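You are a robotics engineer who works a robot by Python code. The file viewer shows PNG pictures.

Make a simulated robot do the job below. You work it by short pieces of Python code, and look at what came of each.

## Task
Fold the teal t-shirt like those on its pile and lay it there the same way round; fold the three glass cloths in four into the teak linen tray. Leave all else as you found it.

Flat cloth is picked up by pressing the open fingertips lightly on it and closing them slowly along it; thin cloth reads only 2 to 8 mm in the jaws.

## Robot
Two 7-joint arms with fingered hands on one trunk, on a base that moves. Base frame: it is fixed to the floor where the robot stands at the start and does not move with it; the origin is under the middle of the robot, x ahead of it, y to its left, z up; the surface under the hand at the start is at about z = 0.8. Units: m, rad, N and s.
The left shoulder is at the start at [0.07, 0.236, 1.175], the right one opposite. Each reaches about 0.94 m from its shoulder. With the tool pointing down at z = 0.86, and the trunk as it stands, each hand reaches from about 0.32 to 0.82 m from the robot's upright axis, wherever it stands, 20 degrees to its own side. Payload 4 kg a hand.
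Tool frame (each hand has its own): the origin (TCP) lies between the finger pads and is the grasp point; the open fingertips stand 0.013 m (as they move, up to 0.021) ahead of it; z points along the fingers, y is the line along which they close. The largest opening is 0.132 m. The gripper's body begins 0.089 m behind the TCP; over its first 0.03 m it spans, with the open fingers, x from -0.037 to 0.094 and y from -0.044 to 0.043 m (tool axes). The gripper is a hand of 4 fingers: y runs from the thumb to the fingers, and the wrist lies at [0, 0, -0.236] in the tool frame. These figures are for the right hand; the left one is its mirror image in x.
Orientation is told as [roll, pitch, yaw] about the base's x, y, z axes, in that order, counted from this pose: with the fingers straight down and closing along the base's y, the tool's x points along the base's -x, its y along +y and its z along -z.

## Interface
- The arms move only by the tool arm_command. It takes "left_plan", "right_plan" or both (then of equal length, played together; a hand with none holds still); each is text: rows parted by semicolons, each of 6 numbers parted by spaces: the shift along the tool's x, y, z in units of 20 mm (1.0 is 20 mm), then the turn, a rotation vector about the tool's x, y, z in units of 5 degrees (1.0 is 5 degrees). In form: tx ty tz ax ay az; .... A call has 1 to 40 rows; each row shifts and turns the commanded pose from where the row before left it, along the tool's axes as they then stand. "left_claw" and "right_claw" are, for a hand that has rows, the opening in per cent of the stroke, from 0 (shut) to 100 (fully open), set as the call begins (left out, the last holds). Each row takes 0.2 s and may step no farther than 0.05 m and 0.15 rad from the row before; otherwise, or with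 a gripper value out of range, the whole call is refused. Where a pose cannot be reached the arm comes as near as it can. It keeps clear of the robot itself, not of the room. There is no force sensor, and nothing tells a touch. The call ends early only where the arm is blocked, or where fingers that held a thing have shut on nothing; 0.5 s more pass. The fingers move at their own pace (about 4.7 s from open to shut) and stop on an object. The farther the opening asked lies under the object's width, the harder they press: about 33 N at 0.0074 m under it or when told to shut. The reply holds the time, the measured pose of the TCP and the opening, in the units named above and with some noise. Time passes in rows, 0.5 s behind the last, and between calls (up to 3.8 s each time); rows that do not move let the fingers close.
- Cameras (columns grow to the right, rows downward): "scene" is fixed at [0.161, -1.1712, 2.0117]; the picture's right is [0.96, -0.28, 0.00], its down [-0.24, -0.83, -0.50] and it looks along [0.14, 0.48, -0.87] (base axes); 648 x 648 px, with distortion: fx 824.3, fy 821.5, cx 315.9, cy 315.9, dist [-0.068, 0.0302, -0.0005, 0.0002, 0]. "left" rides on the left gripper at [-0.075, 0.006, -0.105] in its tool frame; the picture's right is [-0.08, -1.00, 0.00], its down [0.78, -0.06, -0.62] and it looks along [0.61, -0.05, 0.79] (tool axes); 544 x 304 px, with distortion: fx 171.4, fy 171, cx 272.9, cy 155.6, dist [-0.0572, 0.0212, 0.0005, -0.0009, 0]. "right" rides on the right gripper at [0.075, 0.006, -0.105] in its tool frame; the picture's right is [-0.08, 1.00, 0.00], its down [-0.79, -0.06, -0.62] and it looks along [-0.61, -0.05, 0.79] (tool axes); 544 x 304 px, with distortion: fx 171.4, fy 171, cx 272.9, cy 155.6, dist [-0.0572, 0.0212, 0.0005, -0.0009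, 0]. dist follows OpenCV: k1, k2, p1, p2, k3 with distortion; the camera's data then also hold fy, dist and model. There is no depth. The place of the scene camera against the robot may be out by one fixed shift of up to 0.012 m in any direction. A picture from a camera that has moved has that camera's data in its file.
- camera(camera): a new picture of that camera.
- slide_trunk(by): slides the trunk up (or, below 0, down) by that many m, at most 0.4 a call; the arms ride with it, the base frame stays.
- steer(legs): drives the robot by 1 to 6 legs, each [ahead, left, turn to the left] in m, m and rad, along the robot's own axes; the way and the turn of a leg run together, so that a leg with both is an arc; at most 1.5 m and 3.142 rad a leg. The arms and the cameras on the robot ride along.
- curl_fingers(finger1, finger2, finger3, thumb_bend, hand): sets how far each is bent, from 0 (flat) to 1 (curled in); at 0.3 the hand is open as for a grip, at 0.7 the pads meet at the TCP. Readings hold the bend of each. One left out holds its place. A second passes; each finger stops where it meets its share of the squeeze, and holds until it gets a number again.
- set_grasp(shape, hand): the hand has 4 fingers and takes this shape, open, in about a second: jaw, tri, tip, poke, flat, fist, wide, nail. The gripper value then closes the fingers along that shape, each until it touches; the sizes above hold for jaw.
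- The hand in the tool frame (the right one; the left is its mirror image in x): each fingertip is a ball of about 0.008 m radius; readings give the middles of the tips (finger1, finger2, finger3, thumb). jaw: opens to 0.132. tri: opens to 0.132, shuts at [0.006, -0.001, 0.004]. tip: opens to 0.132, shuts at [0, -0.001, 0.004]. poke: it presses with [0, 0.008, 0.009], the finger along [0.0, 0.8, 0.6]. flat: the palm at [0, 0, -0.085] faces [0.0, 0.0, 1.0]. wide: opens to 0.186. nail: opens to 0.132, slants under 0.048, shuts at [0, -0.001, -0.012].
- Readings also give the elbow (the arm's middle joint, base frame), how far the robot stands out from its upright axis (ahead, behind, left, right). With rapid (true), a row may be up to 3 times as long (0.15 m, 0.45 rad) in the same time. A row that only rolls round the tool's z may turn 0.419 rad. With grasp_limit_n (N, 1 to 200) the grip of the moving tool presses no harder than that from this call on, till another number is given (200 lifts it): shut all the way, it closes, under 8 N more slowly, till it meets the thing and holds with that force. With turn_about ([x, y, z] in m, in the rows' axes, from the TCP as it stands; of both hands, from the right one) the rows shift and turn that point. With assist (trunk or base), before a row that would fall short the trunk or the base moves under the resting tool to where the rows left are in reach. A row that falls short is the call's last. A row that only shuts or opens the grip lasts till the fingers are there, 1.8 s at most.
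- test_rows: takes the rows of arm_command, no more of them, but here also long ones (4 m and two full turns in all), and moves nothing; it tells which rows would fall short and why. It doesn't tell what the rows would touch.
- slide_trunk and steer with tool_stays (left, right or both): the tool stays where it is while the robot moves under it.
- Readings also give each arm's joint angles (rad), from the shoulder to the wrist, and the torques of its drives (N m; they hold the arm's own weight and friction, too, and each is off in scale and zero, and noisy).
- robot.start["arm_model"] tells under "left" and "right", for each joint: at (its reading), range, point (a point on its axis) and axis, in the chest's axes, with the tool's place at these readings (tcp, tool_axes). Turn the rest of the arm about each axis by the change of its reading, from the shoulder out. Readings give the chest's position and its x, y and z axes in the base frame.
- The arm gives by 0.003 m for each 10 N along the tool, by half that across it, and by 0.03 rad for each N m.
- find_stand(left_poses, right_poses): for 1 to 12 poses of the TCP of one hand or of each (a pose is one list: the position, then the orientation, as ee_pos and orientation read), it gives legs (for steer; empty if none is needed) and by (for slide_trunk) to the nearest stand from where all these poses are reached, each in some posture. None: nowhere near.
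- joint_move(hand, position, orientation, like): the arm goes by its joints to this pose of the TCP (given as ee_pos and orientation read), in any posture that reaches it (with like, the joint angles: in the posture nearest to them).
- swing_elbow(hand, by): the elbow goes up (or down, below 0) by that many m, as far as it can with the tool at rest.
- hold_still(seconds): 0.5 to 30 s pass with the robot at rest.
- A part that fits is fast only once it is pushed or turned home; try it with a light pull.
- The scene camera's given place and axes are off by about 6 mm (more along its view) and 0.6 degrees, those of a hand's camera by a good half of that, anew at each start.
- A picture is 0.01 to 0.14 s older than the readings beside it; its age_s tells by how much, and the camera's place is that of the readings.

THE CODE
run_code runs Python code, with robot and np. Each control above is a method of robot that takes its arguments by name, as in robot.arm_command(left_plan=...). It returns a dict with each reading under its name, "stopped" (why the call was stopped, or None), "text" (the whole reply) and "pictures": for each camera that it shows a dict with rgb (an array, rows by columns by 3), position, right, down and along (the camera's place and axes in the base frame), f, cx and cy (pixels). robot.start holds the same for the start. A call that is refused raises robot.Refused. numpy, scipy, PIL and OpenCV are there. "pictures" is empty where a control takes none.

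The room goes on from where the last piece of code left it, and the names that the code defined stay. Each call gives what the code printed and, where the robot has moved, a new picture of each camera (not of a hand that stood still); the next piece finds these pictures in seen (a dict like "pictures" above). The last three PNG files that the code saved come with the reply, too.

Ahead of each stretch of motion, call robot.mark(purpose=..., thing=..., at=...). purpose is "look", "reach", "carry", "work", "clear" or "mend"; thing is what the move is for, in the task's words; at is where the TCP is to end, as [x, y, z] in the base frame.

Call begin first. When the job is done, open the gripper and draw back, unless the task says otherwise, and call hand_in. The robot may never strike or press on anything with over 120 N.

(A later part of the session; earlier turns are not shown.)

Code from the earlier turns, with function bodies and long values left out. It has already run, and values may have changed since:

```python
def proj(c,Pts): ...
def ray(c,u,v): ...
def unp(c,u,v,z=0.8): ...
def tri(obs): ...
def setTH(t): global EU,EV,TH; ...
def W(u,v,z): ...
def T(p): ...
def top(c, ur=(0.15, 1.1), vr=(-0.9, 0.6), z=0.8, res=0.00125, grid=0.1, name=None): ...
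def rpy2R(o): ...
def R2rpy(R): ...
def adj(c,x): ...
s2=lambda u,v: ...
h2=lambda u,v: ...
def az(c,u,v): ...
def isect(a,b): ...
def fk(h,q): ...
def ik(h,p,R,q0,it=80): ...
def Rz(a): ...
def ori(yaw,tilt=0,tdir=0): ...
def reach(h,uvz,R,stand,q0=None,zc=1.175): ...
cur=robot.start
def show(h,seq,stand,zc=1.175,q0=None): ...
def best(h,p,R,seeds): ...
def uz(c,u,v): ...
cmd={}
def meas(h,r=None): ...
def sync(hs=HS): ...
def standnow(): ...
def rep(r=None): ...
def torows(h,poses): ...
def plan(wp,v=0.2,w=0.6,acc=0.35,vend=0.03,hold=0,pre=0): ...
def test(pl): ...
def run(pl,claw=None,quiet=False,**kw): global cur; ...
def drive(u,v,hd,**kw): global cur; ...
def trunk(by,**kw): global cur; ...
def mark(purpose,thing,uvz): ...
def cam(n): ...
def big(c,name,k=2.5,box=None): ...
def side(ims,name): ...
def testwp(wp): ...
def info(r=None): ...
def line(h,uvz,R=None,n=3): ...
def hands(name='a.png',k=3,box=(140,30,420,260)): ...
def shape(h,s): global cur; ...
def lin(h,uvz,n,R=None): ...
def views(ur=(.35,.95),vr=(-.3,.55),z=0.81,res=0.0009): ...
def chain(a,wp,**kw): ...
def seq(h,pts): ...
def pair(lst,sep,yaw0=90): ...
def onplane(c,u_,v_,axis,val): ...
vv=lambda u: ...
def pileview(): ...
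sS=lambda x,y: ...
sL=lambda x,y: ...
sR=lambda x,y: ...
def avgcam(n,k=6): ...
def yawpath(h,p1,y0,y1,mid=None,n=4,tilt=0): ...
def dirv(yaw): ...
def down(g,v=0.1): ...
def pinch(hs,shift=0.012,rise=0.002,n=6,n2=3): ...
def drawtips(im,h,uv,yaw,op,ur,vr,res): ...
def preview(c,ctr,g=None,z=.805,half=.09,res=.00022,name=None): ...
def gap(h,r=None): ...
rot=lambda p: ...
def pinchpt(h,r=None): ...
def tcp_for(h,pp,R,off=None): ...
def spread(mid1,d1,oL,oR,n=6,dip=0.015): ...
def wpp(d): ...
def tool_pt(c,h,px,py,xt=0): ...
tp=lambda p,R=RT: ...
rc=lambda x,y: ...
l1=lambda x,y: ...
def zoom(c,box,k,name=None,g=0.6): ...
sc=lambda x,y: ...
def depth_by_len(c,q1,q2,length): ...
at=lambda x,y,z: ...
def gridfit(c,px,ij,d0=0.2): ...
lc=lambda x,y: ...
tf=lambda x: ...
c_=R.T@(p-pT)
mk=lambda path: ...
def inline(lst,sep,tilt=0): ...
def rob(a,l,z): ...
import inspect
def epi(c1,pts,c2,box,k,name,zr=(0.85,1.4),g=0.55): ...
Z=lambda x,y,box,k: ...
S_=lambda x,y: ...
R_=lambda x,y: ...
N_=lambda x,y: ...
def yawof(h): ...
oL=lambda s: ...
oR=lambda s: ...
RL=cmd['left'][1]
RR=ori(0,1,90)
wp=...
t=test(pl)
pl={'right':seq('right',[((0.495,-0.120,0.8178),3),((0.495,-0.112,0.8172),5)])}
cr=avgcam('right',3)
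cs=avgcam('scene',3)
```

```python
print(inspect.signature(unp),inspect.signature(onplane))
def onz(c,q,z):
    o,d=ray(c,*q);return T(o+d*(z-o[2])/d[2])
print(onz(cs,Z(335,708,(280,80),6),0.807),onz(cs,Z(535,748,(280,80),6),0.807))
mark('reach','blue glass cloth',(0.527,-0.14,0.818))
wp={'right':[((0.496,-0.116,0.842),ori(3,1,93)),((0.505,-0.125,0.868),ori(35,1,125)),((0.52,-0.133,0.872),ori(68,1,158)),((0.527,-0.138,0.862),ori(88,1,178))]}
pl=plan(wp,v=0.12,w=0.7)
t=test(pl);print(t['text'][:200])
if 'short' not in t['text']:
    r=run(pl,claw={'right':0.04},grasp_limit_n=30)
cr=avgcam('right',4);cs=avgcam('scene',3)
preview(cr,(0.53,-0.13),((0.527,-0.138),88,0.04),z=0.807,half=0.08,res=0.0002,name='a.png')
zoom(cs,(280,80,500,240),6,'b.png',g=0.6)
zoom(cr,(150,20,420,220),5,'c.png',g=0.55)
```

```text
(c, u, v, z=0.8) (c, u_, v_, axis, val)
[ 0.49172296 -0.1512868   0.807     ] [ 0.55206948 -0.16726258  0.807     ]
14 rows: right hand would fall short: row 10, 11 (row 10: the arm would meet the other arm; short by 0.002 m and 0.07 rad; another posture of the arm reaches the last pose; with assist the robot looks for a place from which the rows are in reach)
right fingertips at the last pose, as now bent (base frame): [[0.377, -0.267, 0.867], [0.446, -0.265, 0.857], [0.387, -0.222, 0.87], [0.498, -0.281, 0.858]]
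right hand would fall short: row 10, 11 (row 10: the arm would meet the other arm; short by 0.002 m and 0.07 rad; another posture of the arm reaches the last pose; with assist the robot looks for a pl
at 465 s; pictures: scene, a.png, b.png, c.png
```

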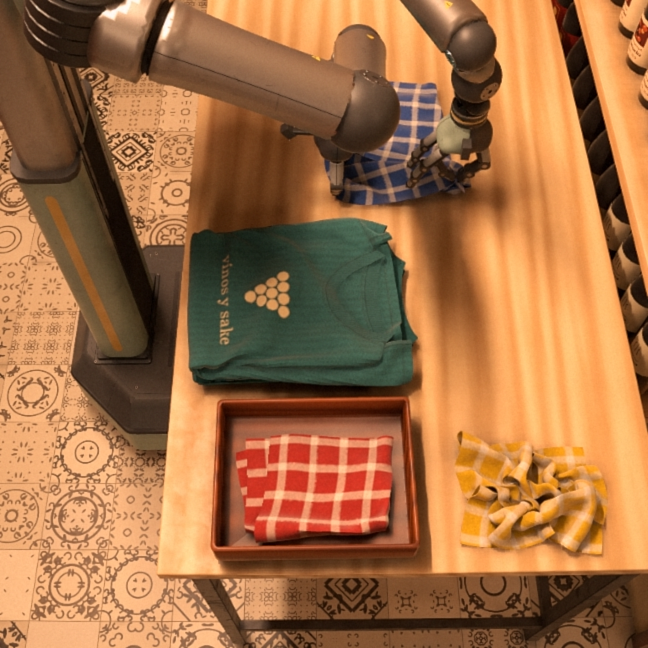

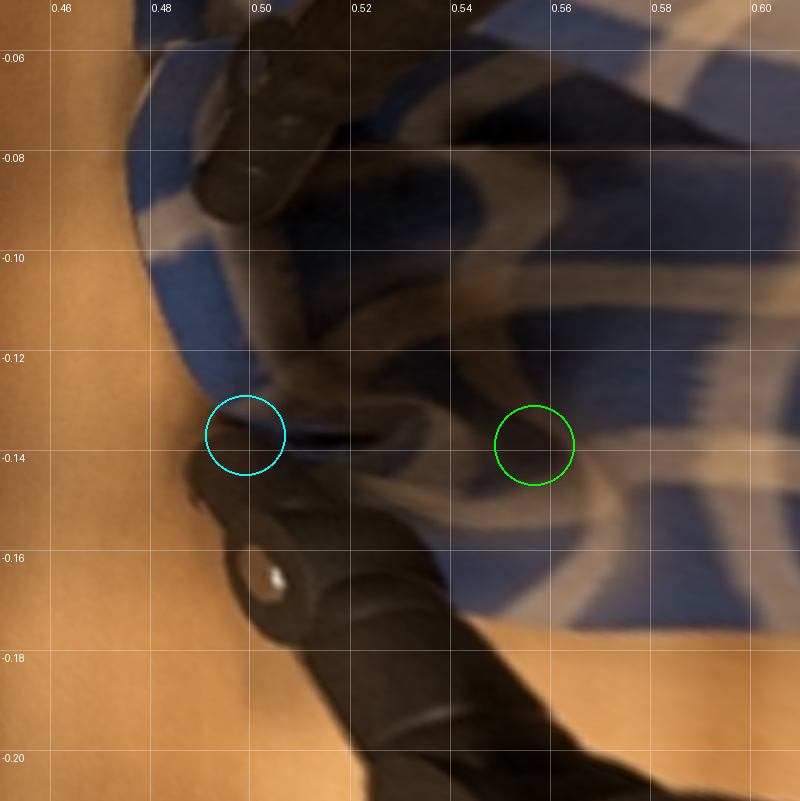

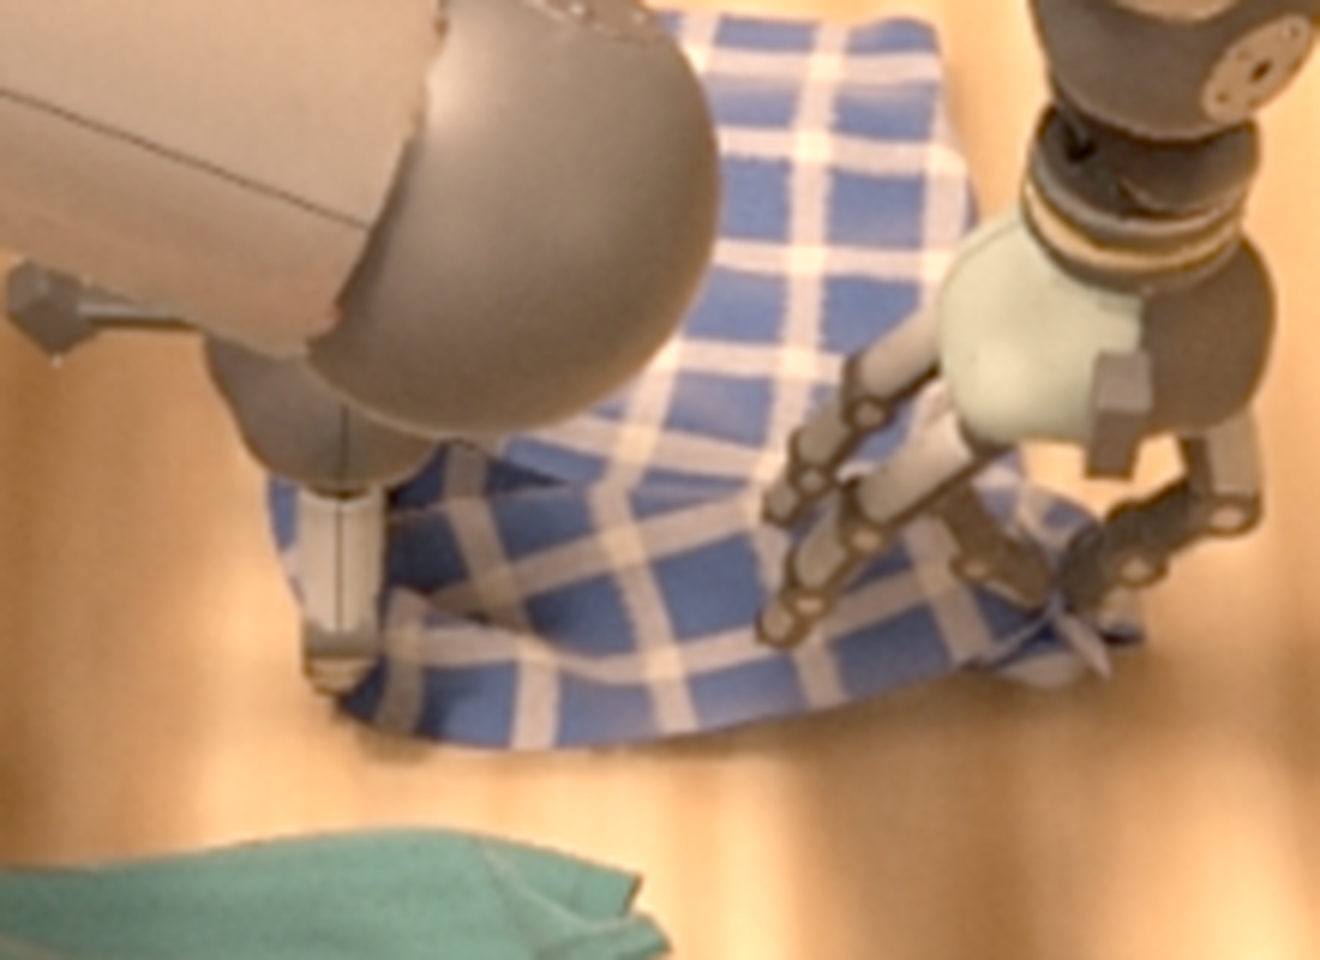

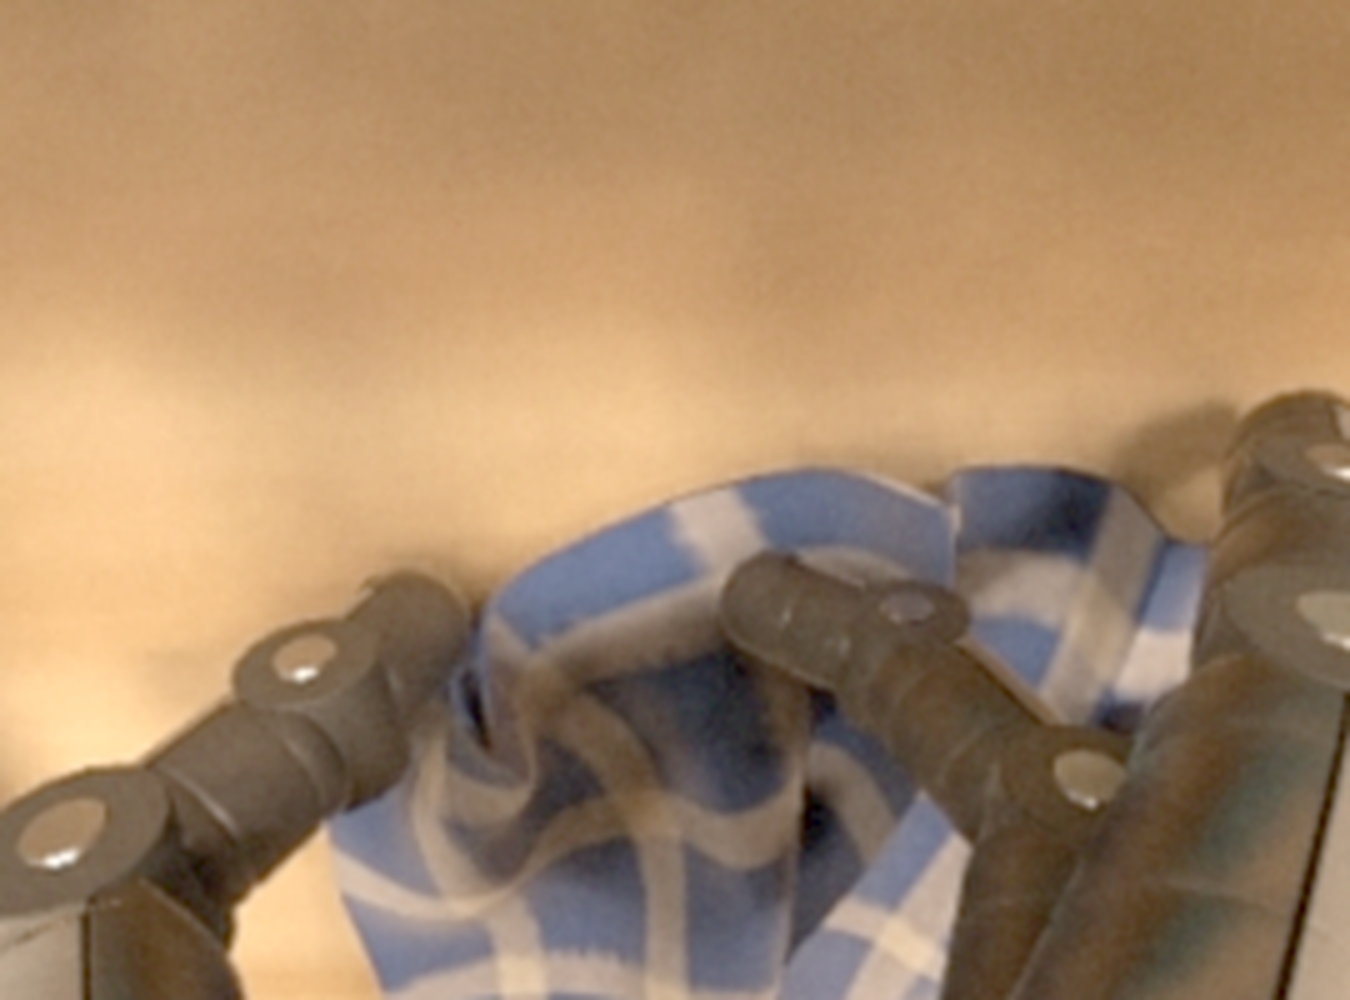

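```python
pL=T(cmd['left'][0])
wp={'right':[((0.496,-0.118,0.842),ori(3,1,93)),((0.502,-0.128,0.868),ori(35,1,125)),((0.515,-0.136,0.872),ori(68,1,158)),((0.528,-0.142,0.862),ori(90,1,180))],
    'left':[((0.70,-0.155,0.866),ori(92)),((0.702,-0.153,0.868),ori(110)),((0.704,-0.151,0.87),ori(126)),((0.705,-0.15,0.87),ori(135))]}
pl=plan(wp,v=0.12,w=0.7)
t=test(chain(pl,{'right':[((0.53,-0.145,0.816),ori(90,1,180))],'left':[((0.705,-0.15,0.87),ori(135))]},v=0.06));print(t['text'][:300])
if 'short' not in t['text']:
    r=run(pl,claw={'right':0.04},grasp_limit_n=30)
    cr=avgcam('right',4);cs=avgcam('scene',3)
    preview(cr,(0.53,-0.13),((0.528,-0.142),90,0.04),z=0.807,half=0.08,res=0.0002,name='a.png')
    zoom(cs,(280,80,500,240),6,'b.png',g=0.6)
    zoom(cr,(150,20,420,220),5,'c.png',g=0.55)
```

```text
19 rows: every row is in reach
left fingertips at the last pose, as now bent (base frame): [[0.561, -0.352, 0.866], [0.635, -0.336, 0.867], [0.584, -0.392, 0.866], [0.65, -0.328, 0.868]]
right fingertips at the last pose, as now bent (base frame): [[0.378, -0.278, 0.821], [0.447, -0.273, 0.811], [0.386, -0.233, 0.823], [0.5, -0.288, 0.812]]
every row is in reach
left fingertips at the last pose, as now bent (base frame): [[0.561, -0.352, 0.866], [0.635, -0.336, 0.867], [0.584, -0.392, 0.866], [0.65, -0.328, 0.868]]
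right fingertips at the last pose, as now bent (base frame): [[0.378, -0.278, 0.821], [0.447, -0.273, 0.811], [0.386, -0.2
t 469.2 stopped None stand [ 0.113 -0.091  0.74 ] chest z 1.3812
  left [ 0.705  -0.1515  0.8698] err mm [-0.  -1.5 -0.2] deg 0.2 w 0.007 q [ 1.31 -0.32 -2.01  0.49 -1.18  0.18  0.11]
  right [ 0.5283 -0.1417  0.8615] err mm [ 0.3  0.3 -0.5] deg 0.4 w 0.0405 q [ 1.52  0.2  -2.2   1.76 -0.94 -0.15 -0.04]
at 469 s; pictures: scene, right, left, a.png, b.png, c.png
```

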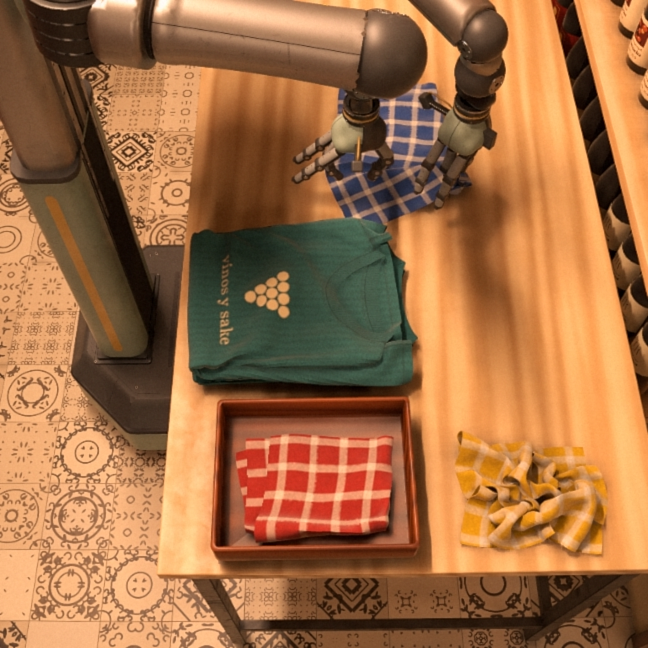

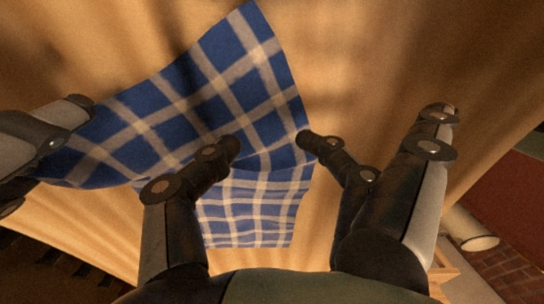

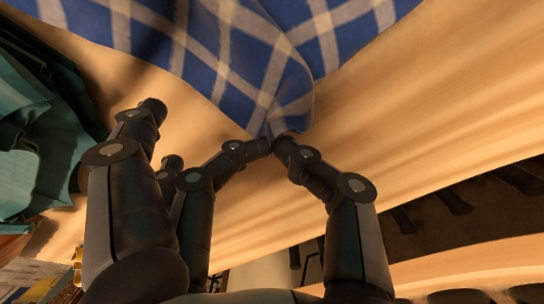

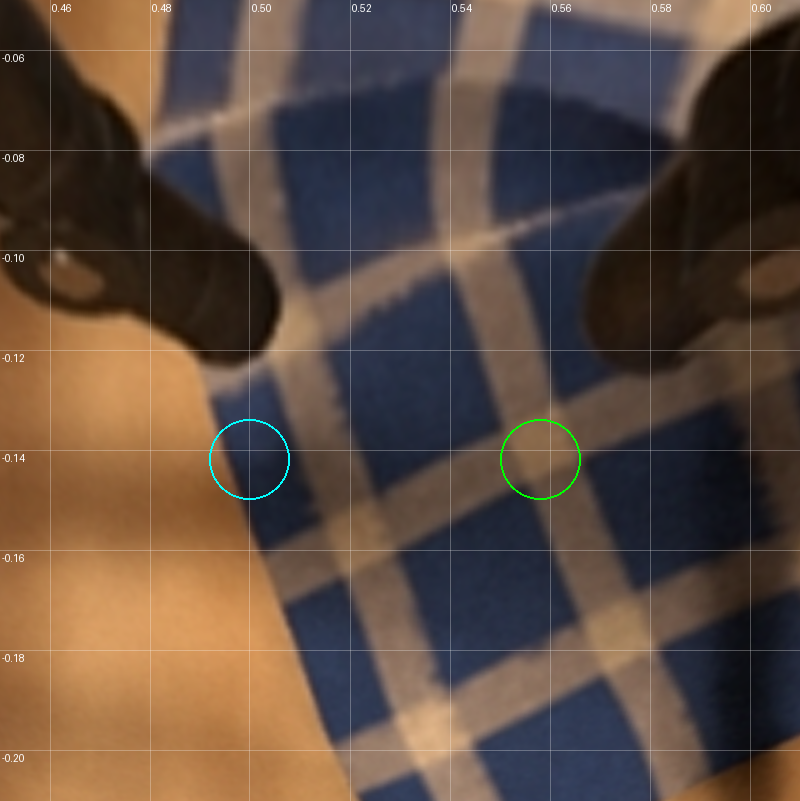

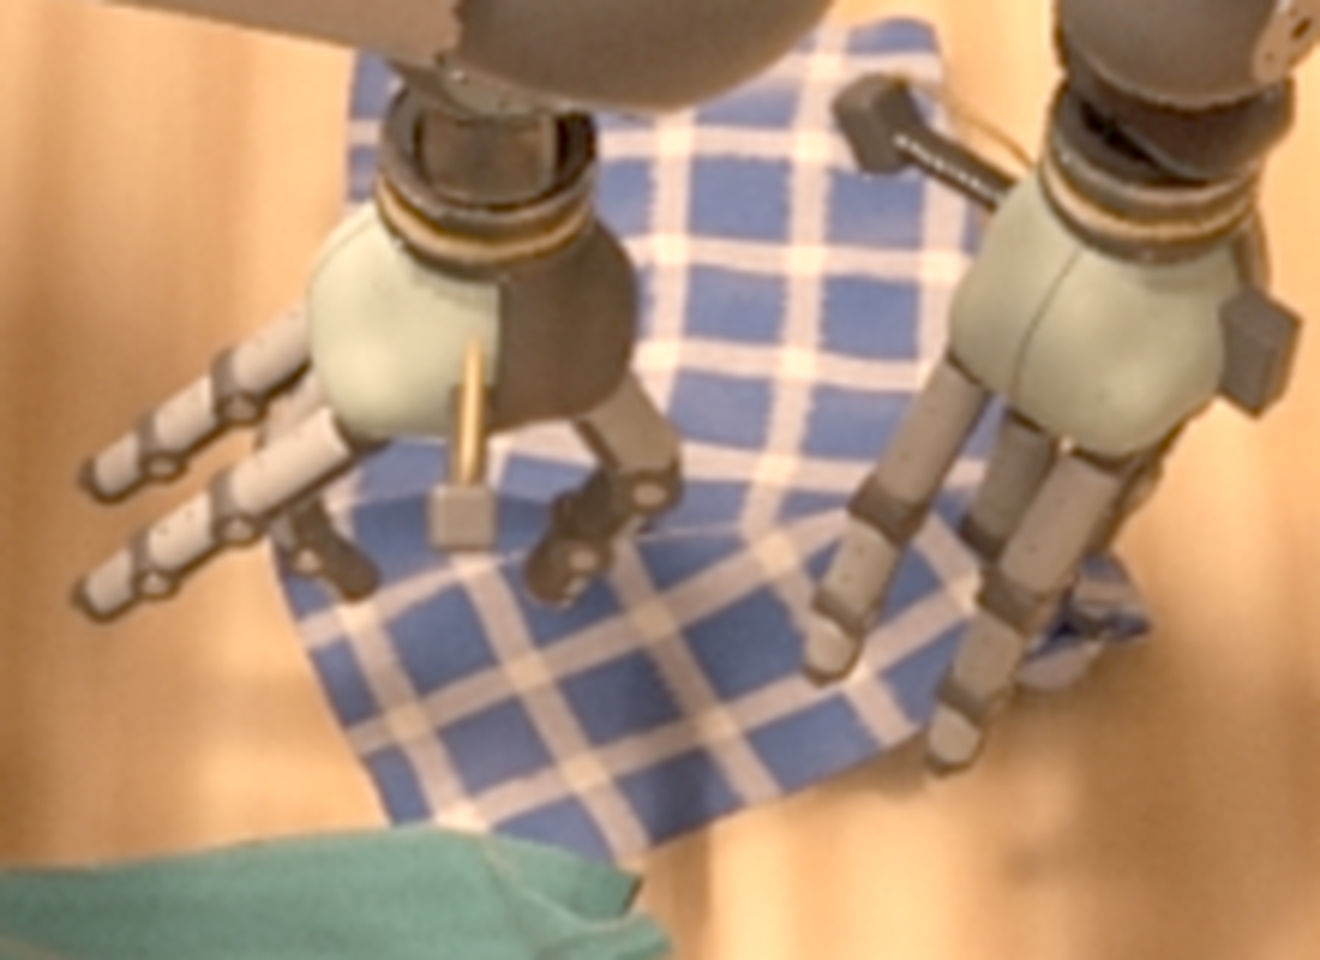

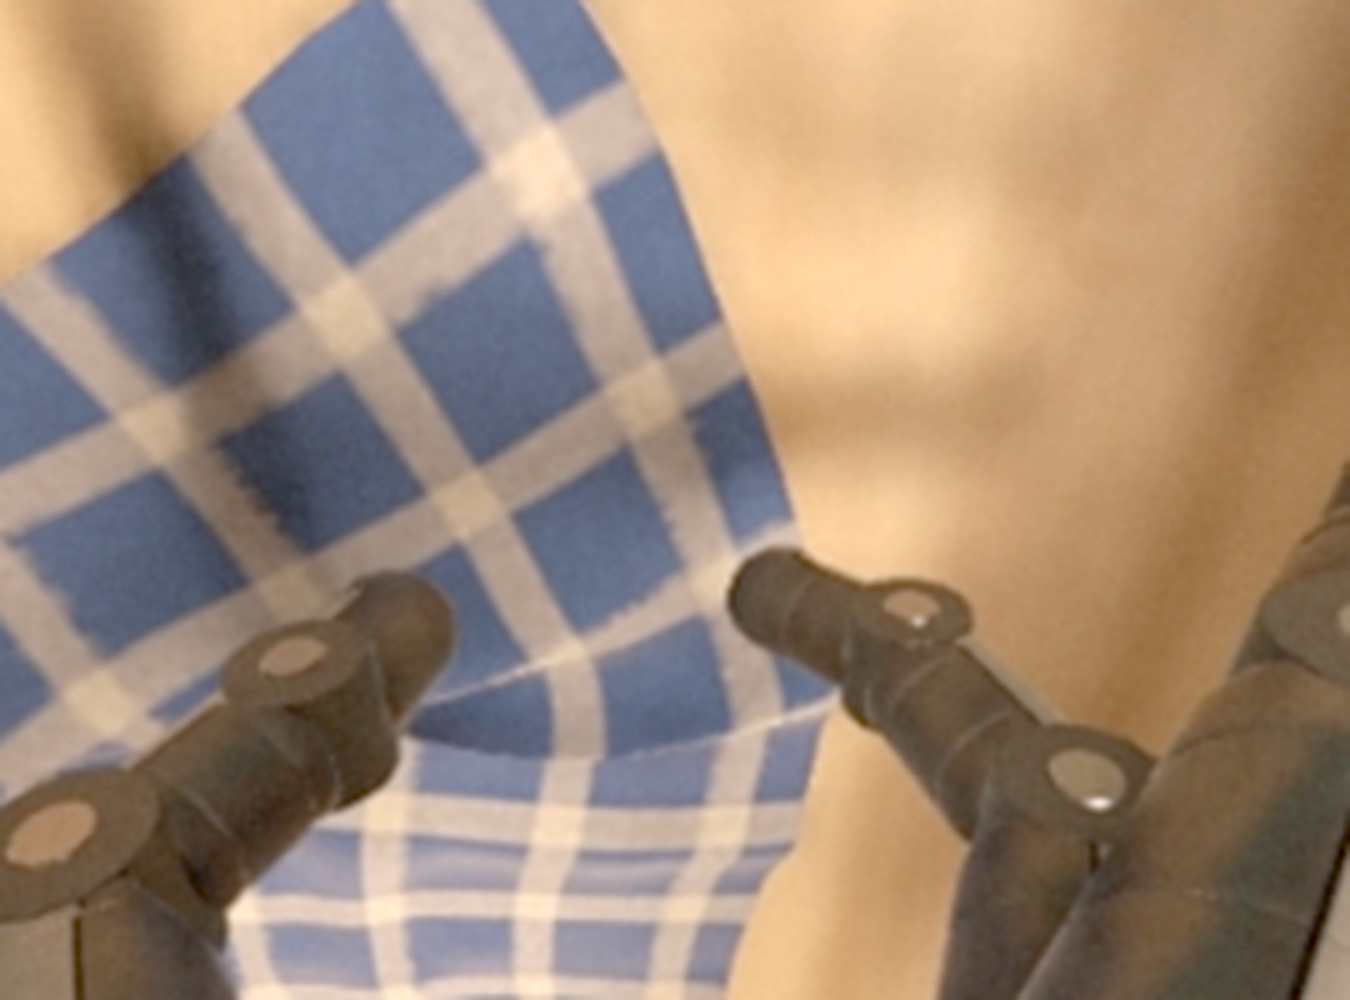

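```python
cl=avgcam('left',4)
a=top(cr,ur=(0.40,0.72),vr=(-0.32,-0.04),z=0.807,res=0.0004,grid=0.02)
b=top(cl,ur=(0.40,0.72),vr=(-0.32,-0.04),z=0.807,res=0.0004,grid=0.02)
side([a,b],'a.png')
top(cs,ur=(0.36,0.76),vr=(-0.36,-0.08),z=0.865,res=0.0004,grid=0.02,name='b.png')
zoom(cl,(0,0,330,220),5,'c.png',g=0.55)
```

```text
at 469 s; pictures: a.png, b.png, c.png
```

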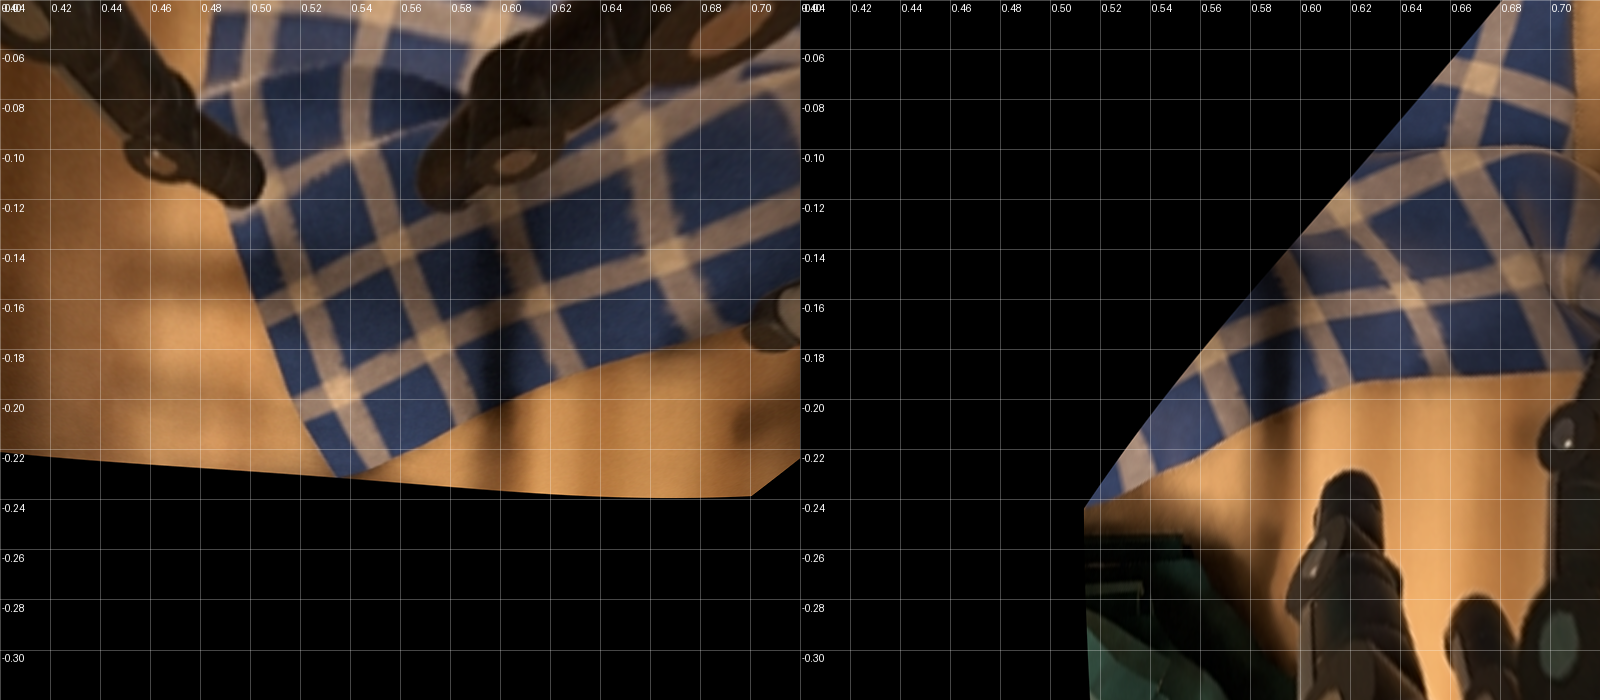

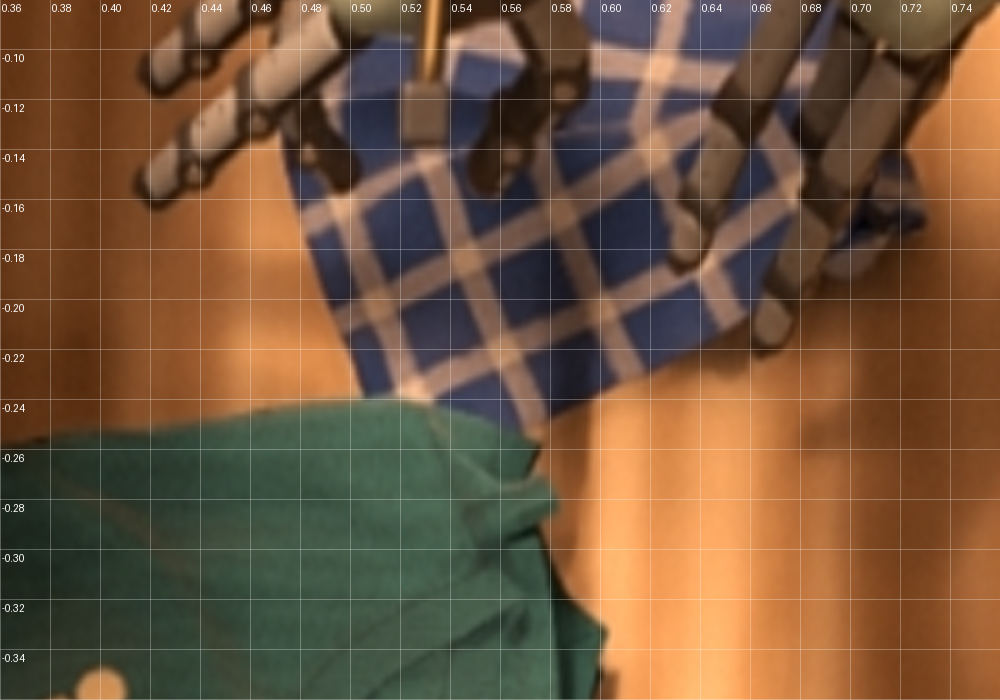

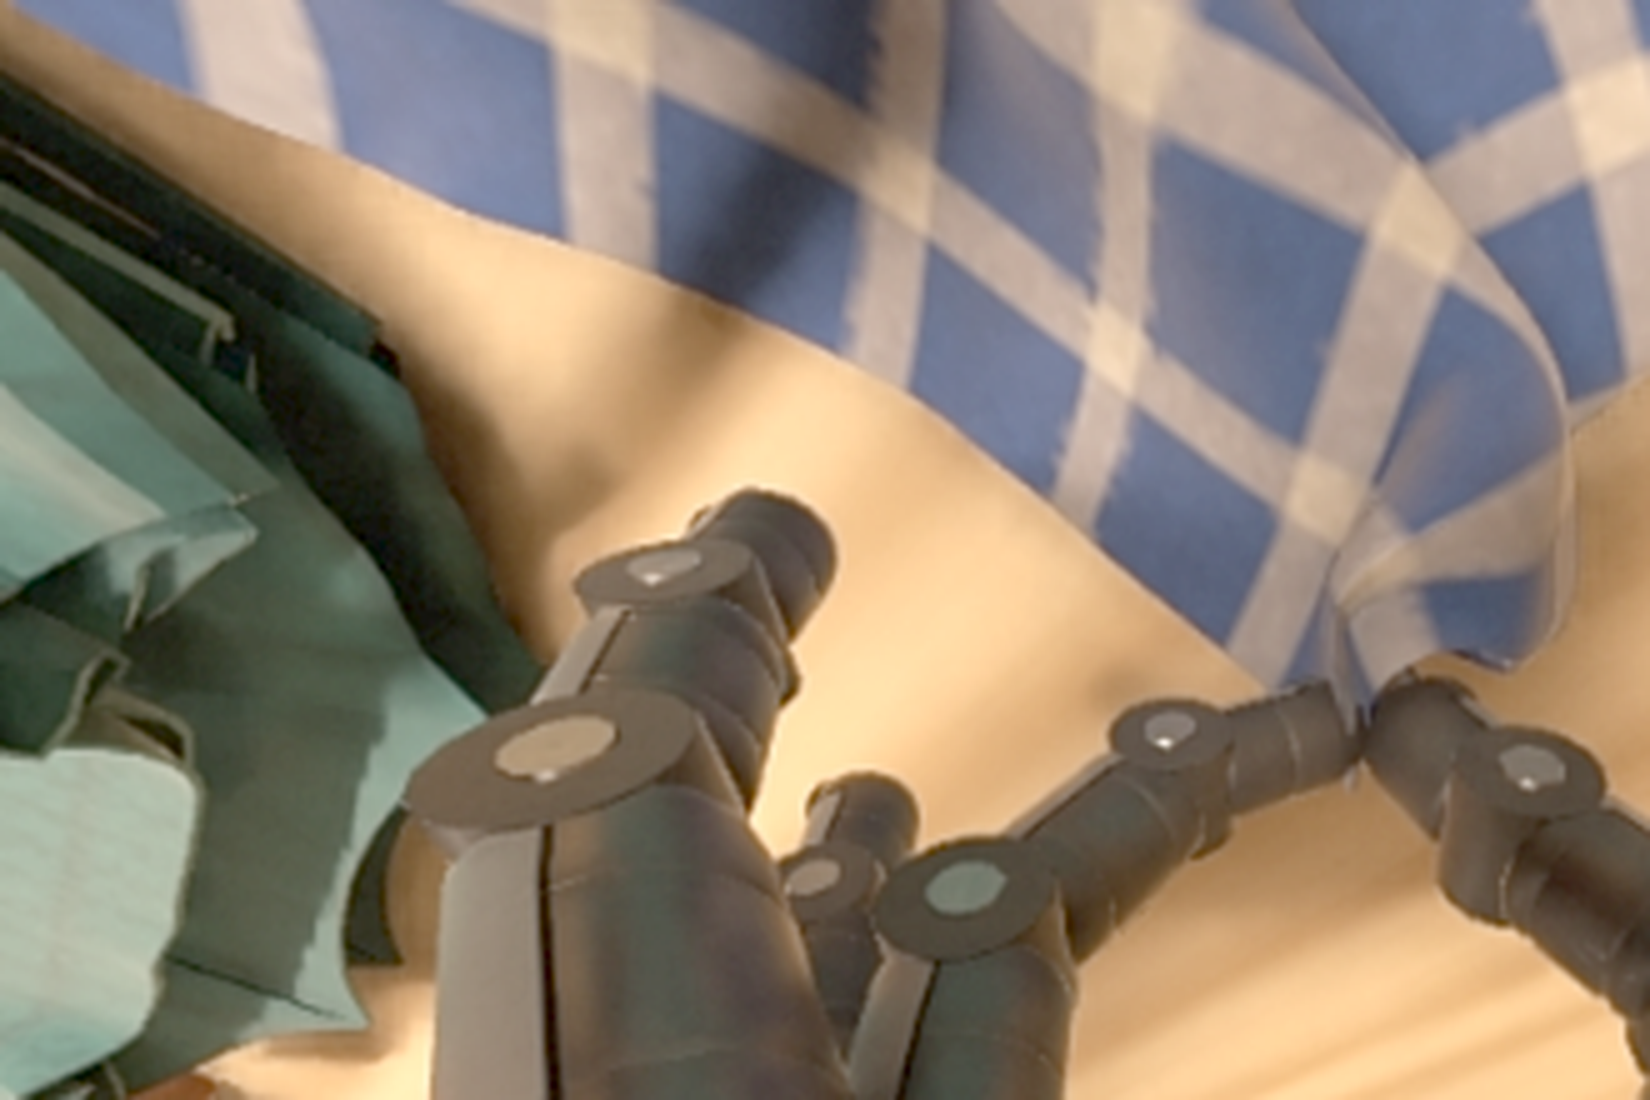

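```python
top(cs,ur=(0.44,0.80),vr=(-0.26,0.16),z=0.807,res=0.0004,grid=0.02,name='a.png')
top(cr,ur=(0.44,0.80),vr=(-0.26,0.16),z=0.809,res=0.0004,grid=0.02,name='b.png')
top(cs,ur=(0.30,0.62),vr=(-0.82,-0.58),z=0.825,res=0.0004,grid=0.02,name='c.png')
```

```text
at 469 s; pictures: a.png, b.png, c.png
```

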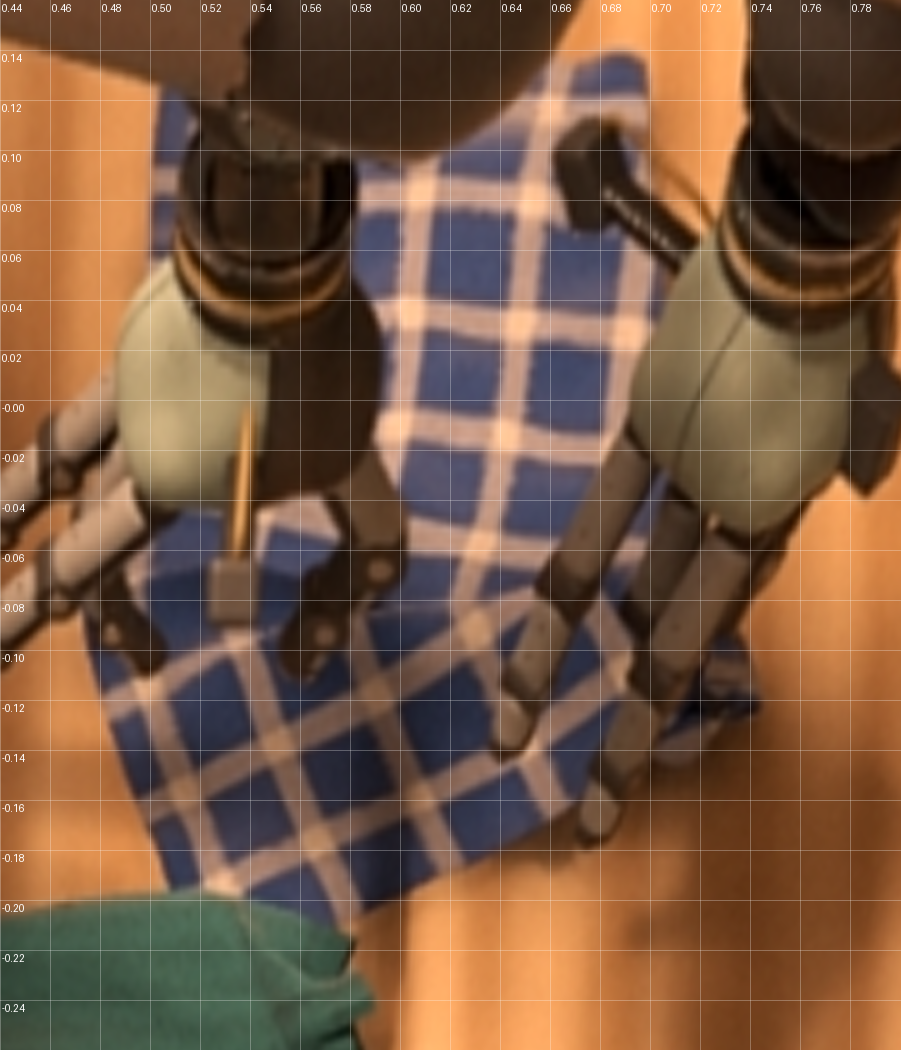

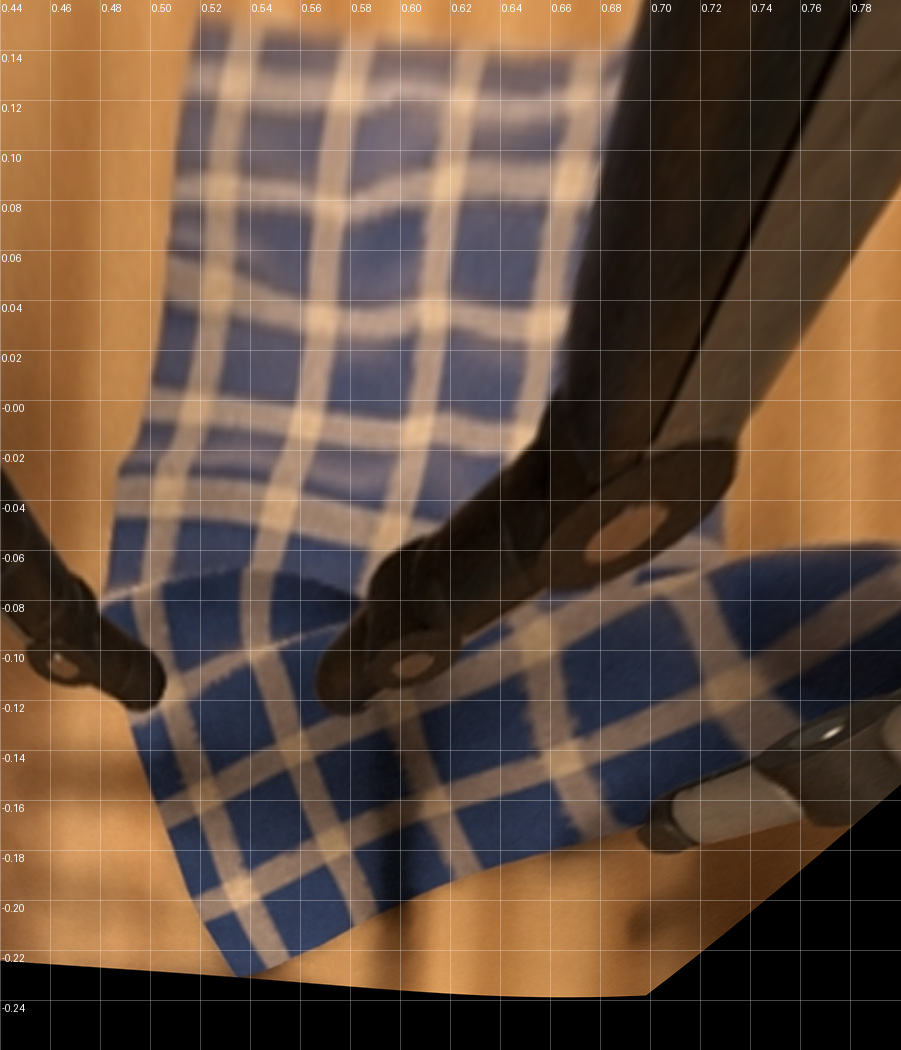

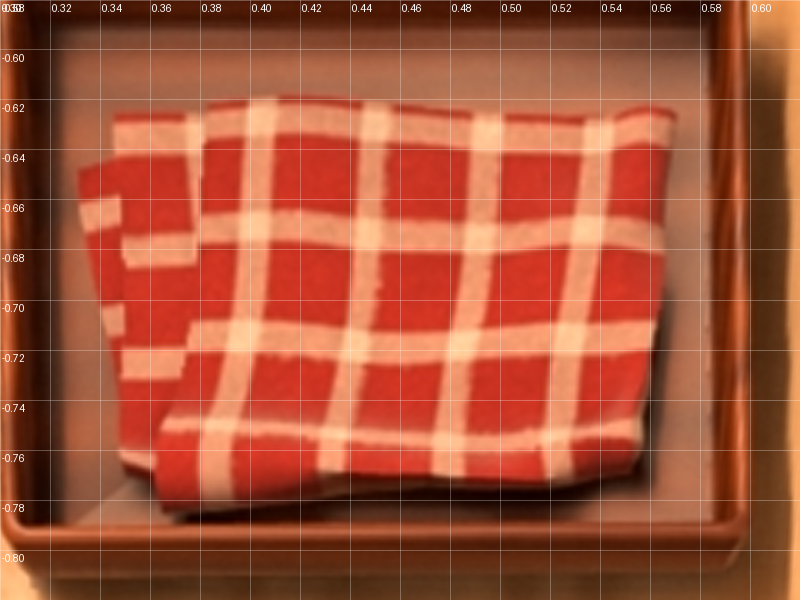

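```python
Rc=ori(95,1,185)
mark('reach','blue glass cloth',(0.552,-0.19,0.816))
wp={'right':[((0.535,-0.165,0.858),Rc),((0.549,-0.187,0.84),Rc),((0.552,-0.19,0.83),Rc)],
    'left':[((0.707,-0.145,0.87),ori(155)),((0.709,-0.138,0.868),ori(172)),((0.71,-0.135,0.866),ori(178))]}
pl=plan(wp,v=0.1,w=0.6)
t=test(chain(pl,{'right':[((0.552,-0.19,0.815),Rc)],'left':[((0.71,-0.135,0.866),ori(178))]},v=0.06));print(t['text'][:300])
if 'short' not in t['text']:
    r=run(pl)
    cr=avgcam('right',4);cs=avgcam('scene',3);cl=avgcam('left',3)
    preview(cr,(0.55,-0.18),((0.552,-0.19),95,0.04),z=0.809,half=0.08,res=0.0002,name='a.png')
    zoom(cs,(280,100,500,260),6,'b.png',g=0.6)
    side([big(cl,None,1.7),big(cr,None,1.7)],'c.png')
```

```text
10 rows: every row is in reach
left fingertips at the last pose, as now bent (base frame): [[0.604, -0.387, 0.863], [0.647, -0.326, 0.863], [0.648, -0.4, 0.862], [0.652, -0.309, 0.864]]
right fingertips at the last pose, as now bent (base frame): [[0.377, -0.334, 0.828], [0.455, -0.324, 0.809], [0.387, -0.289, 0.827], [0.512, -0.335, 0.811]]
every row is in reach
left fingertips at the last pose, as now bent (base frame): [[0.604, -0.387, 0.863], [0.647, -0.326, 0.863], [0.648, -0.4, 0.862], [0.652, -0.309, 0.864]]
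right fingertips at the last pose, as now bent (base frame): [[0.377, -0.334, 0.828], [0.455, -0.324, 0.809], [0.387, -0.28
t 471.3 stopped None stand [ 0.113 -0.091  0.74 ] chest z 1.3819
  left [ 0.7103 -0.1362  0.8653] err mm [ 0.3 -1.2 -0.7] deg 0.3 w 0.0073 q [ 1.25 -0.3  -1.8   0.39 -1.24 -0.01  0.68]
  right [ 0.552  -0.1902  0.8299] err mm [ 0.  -0.2 -0.1] deg 0.3 w 0.0405 q [ 1.41  0.34 -2.16  1.67 -0.95 -0.2  -0.34]
at 471 s; pictures: scene, right, left, a.png, b.png, c.png
```

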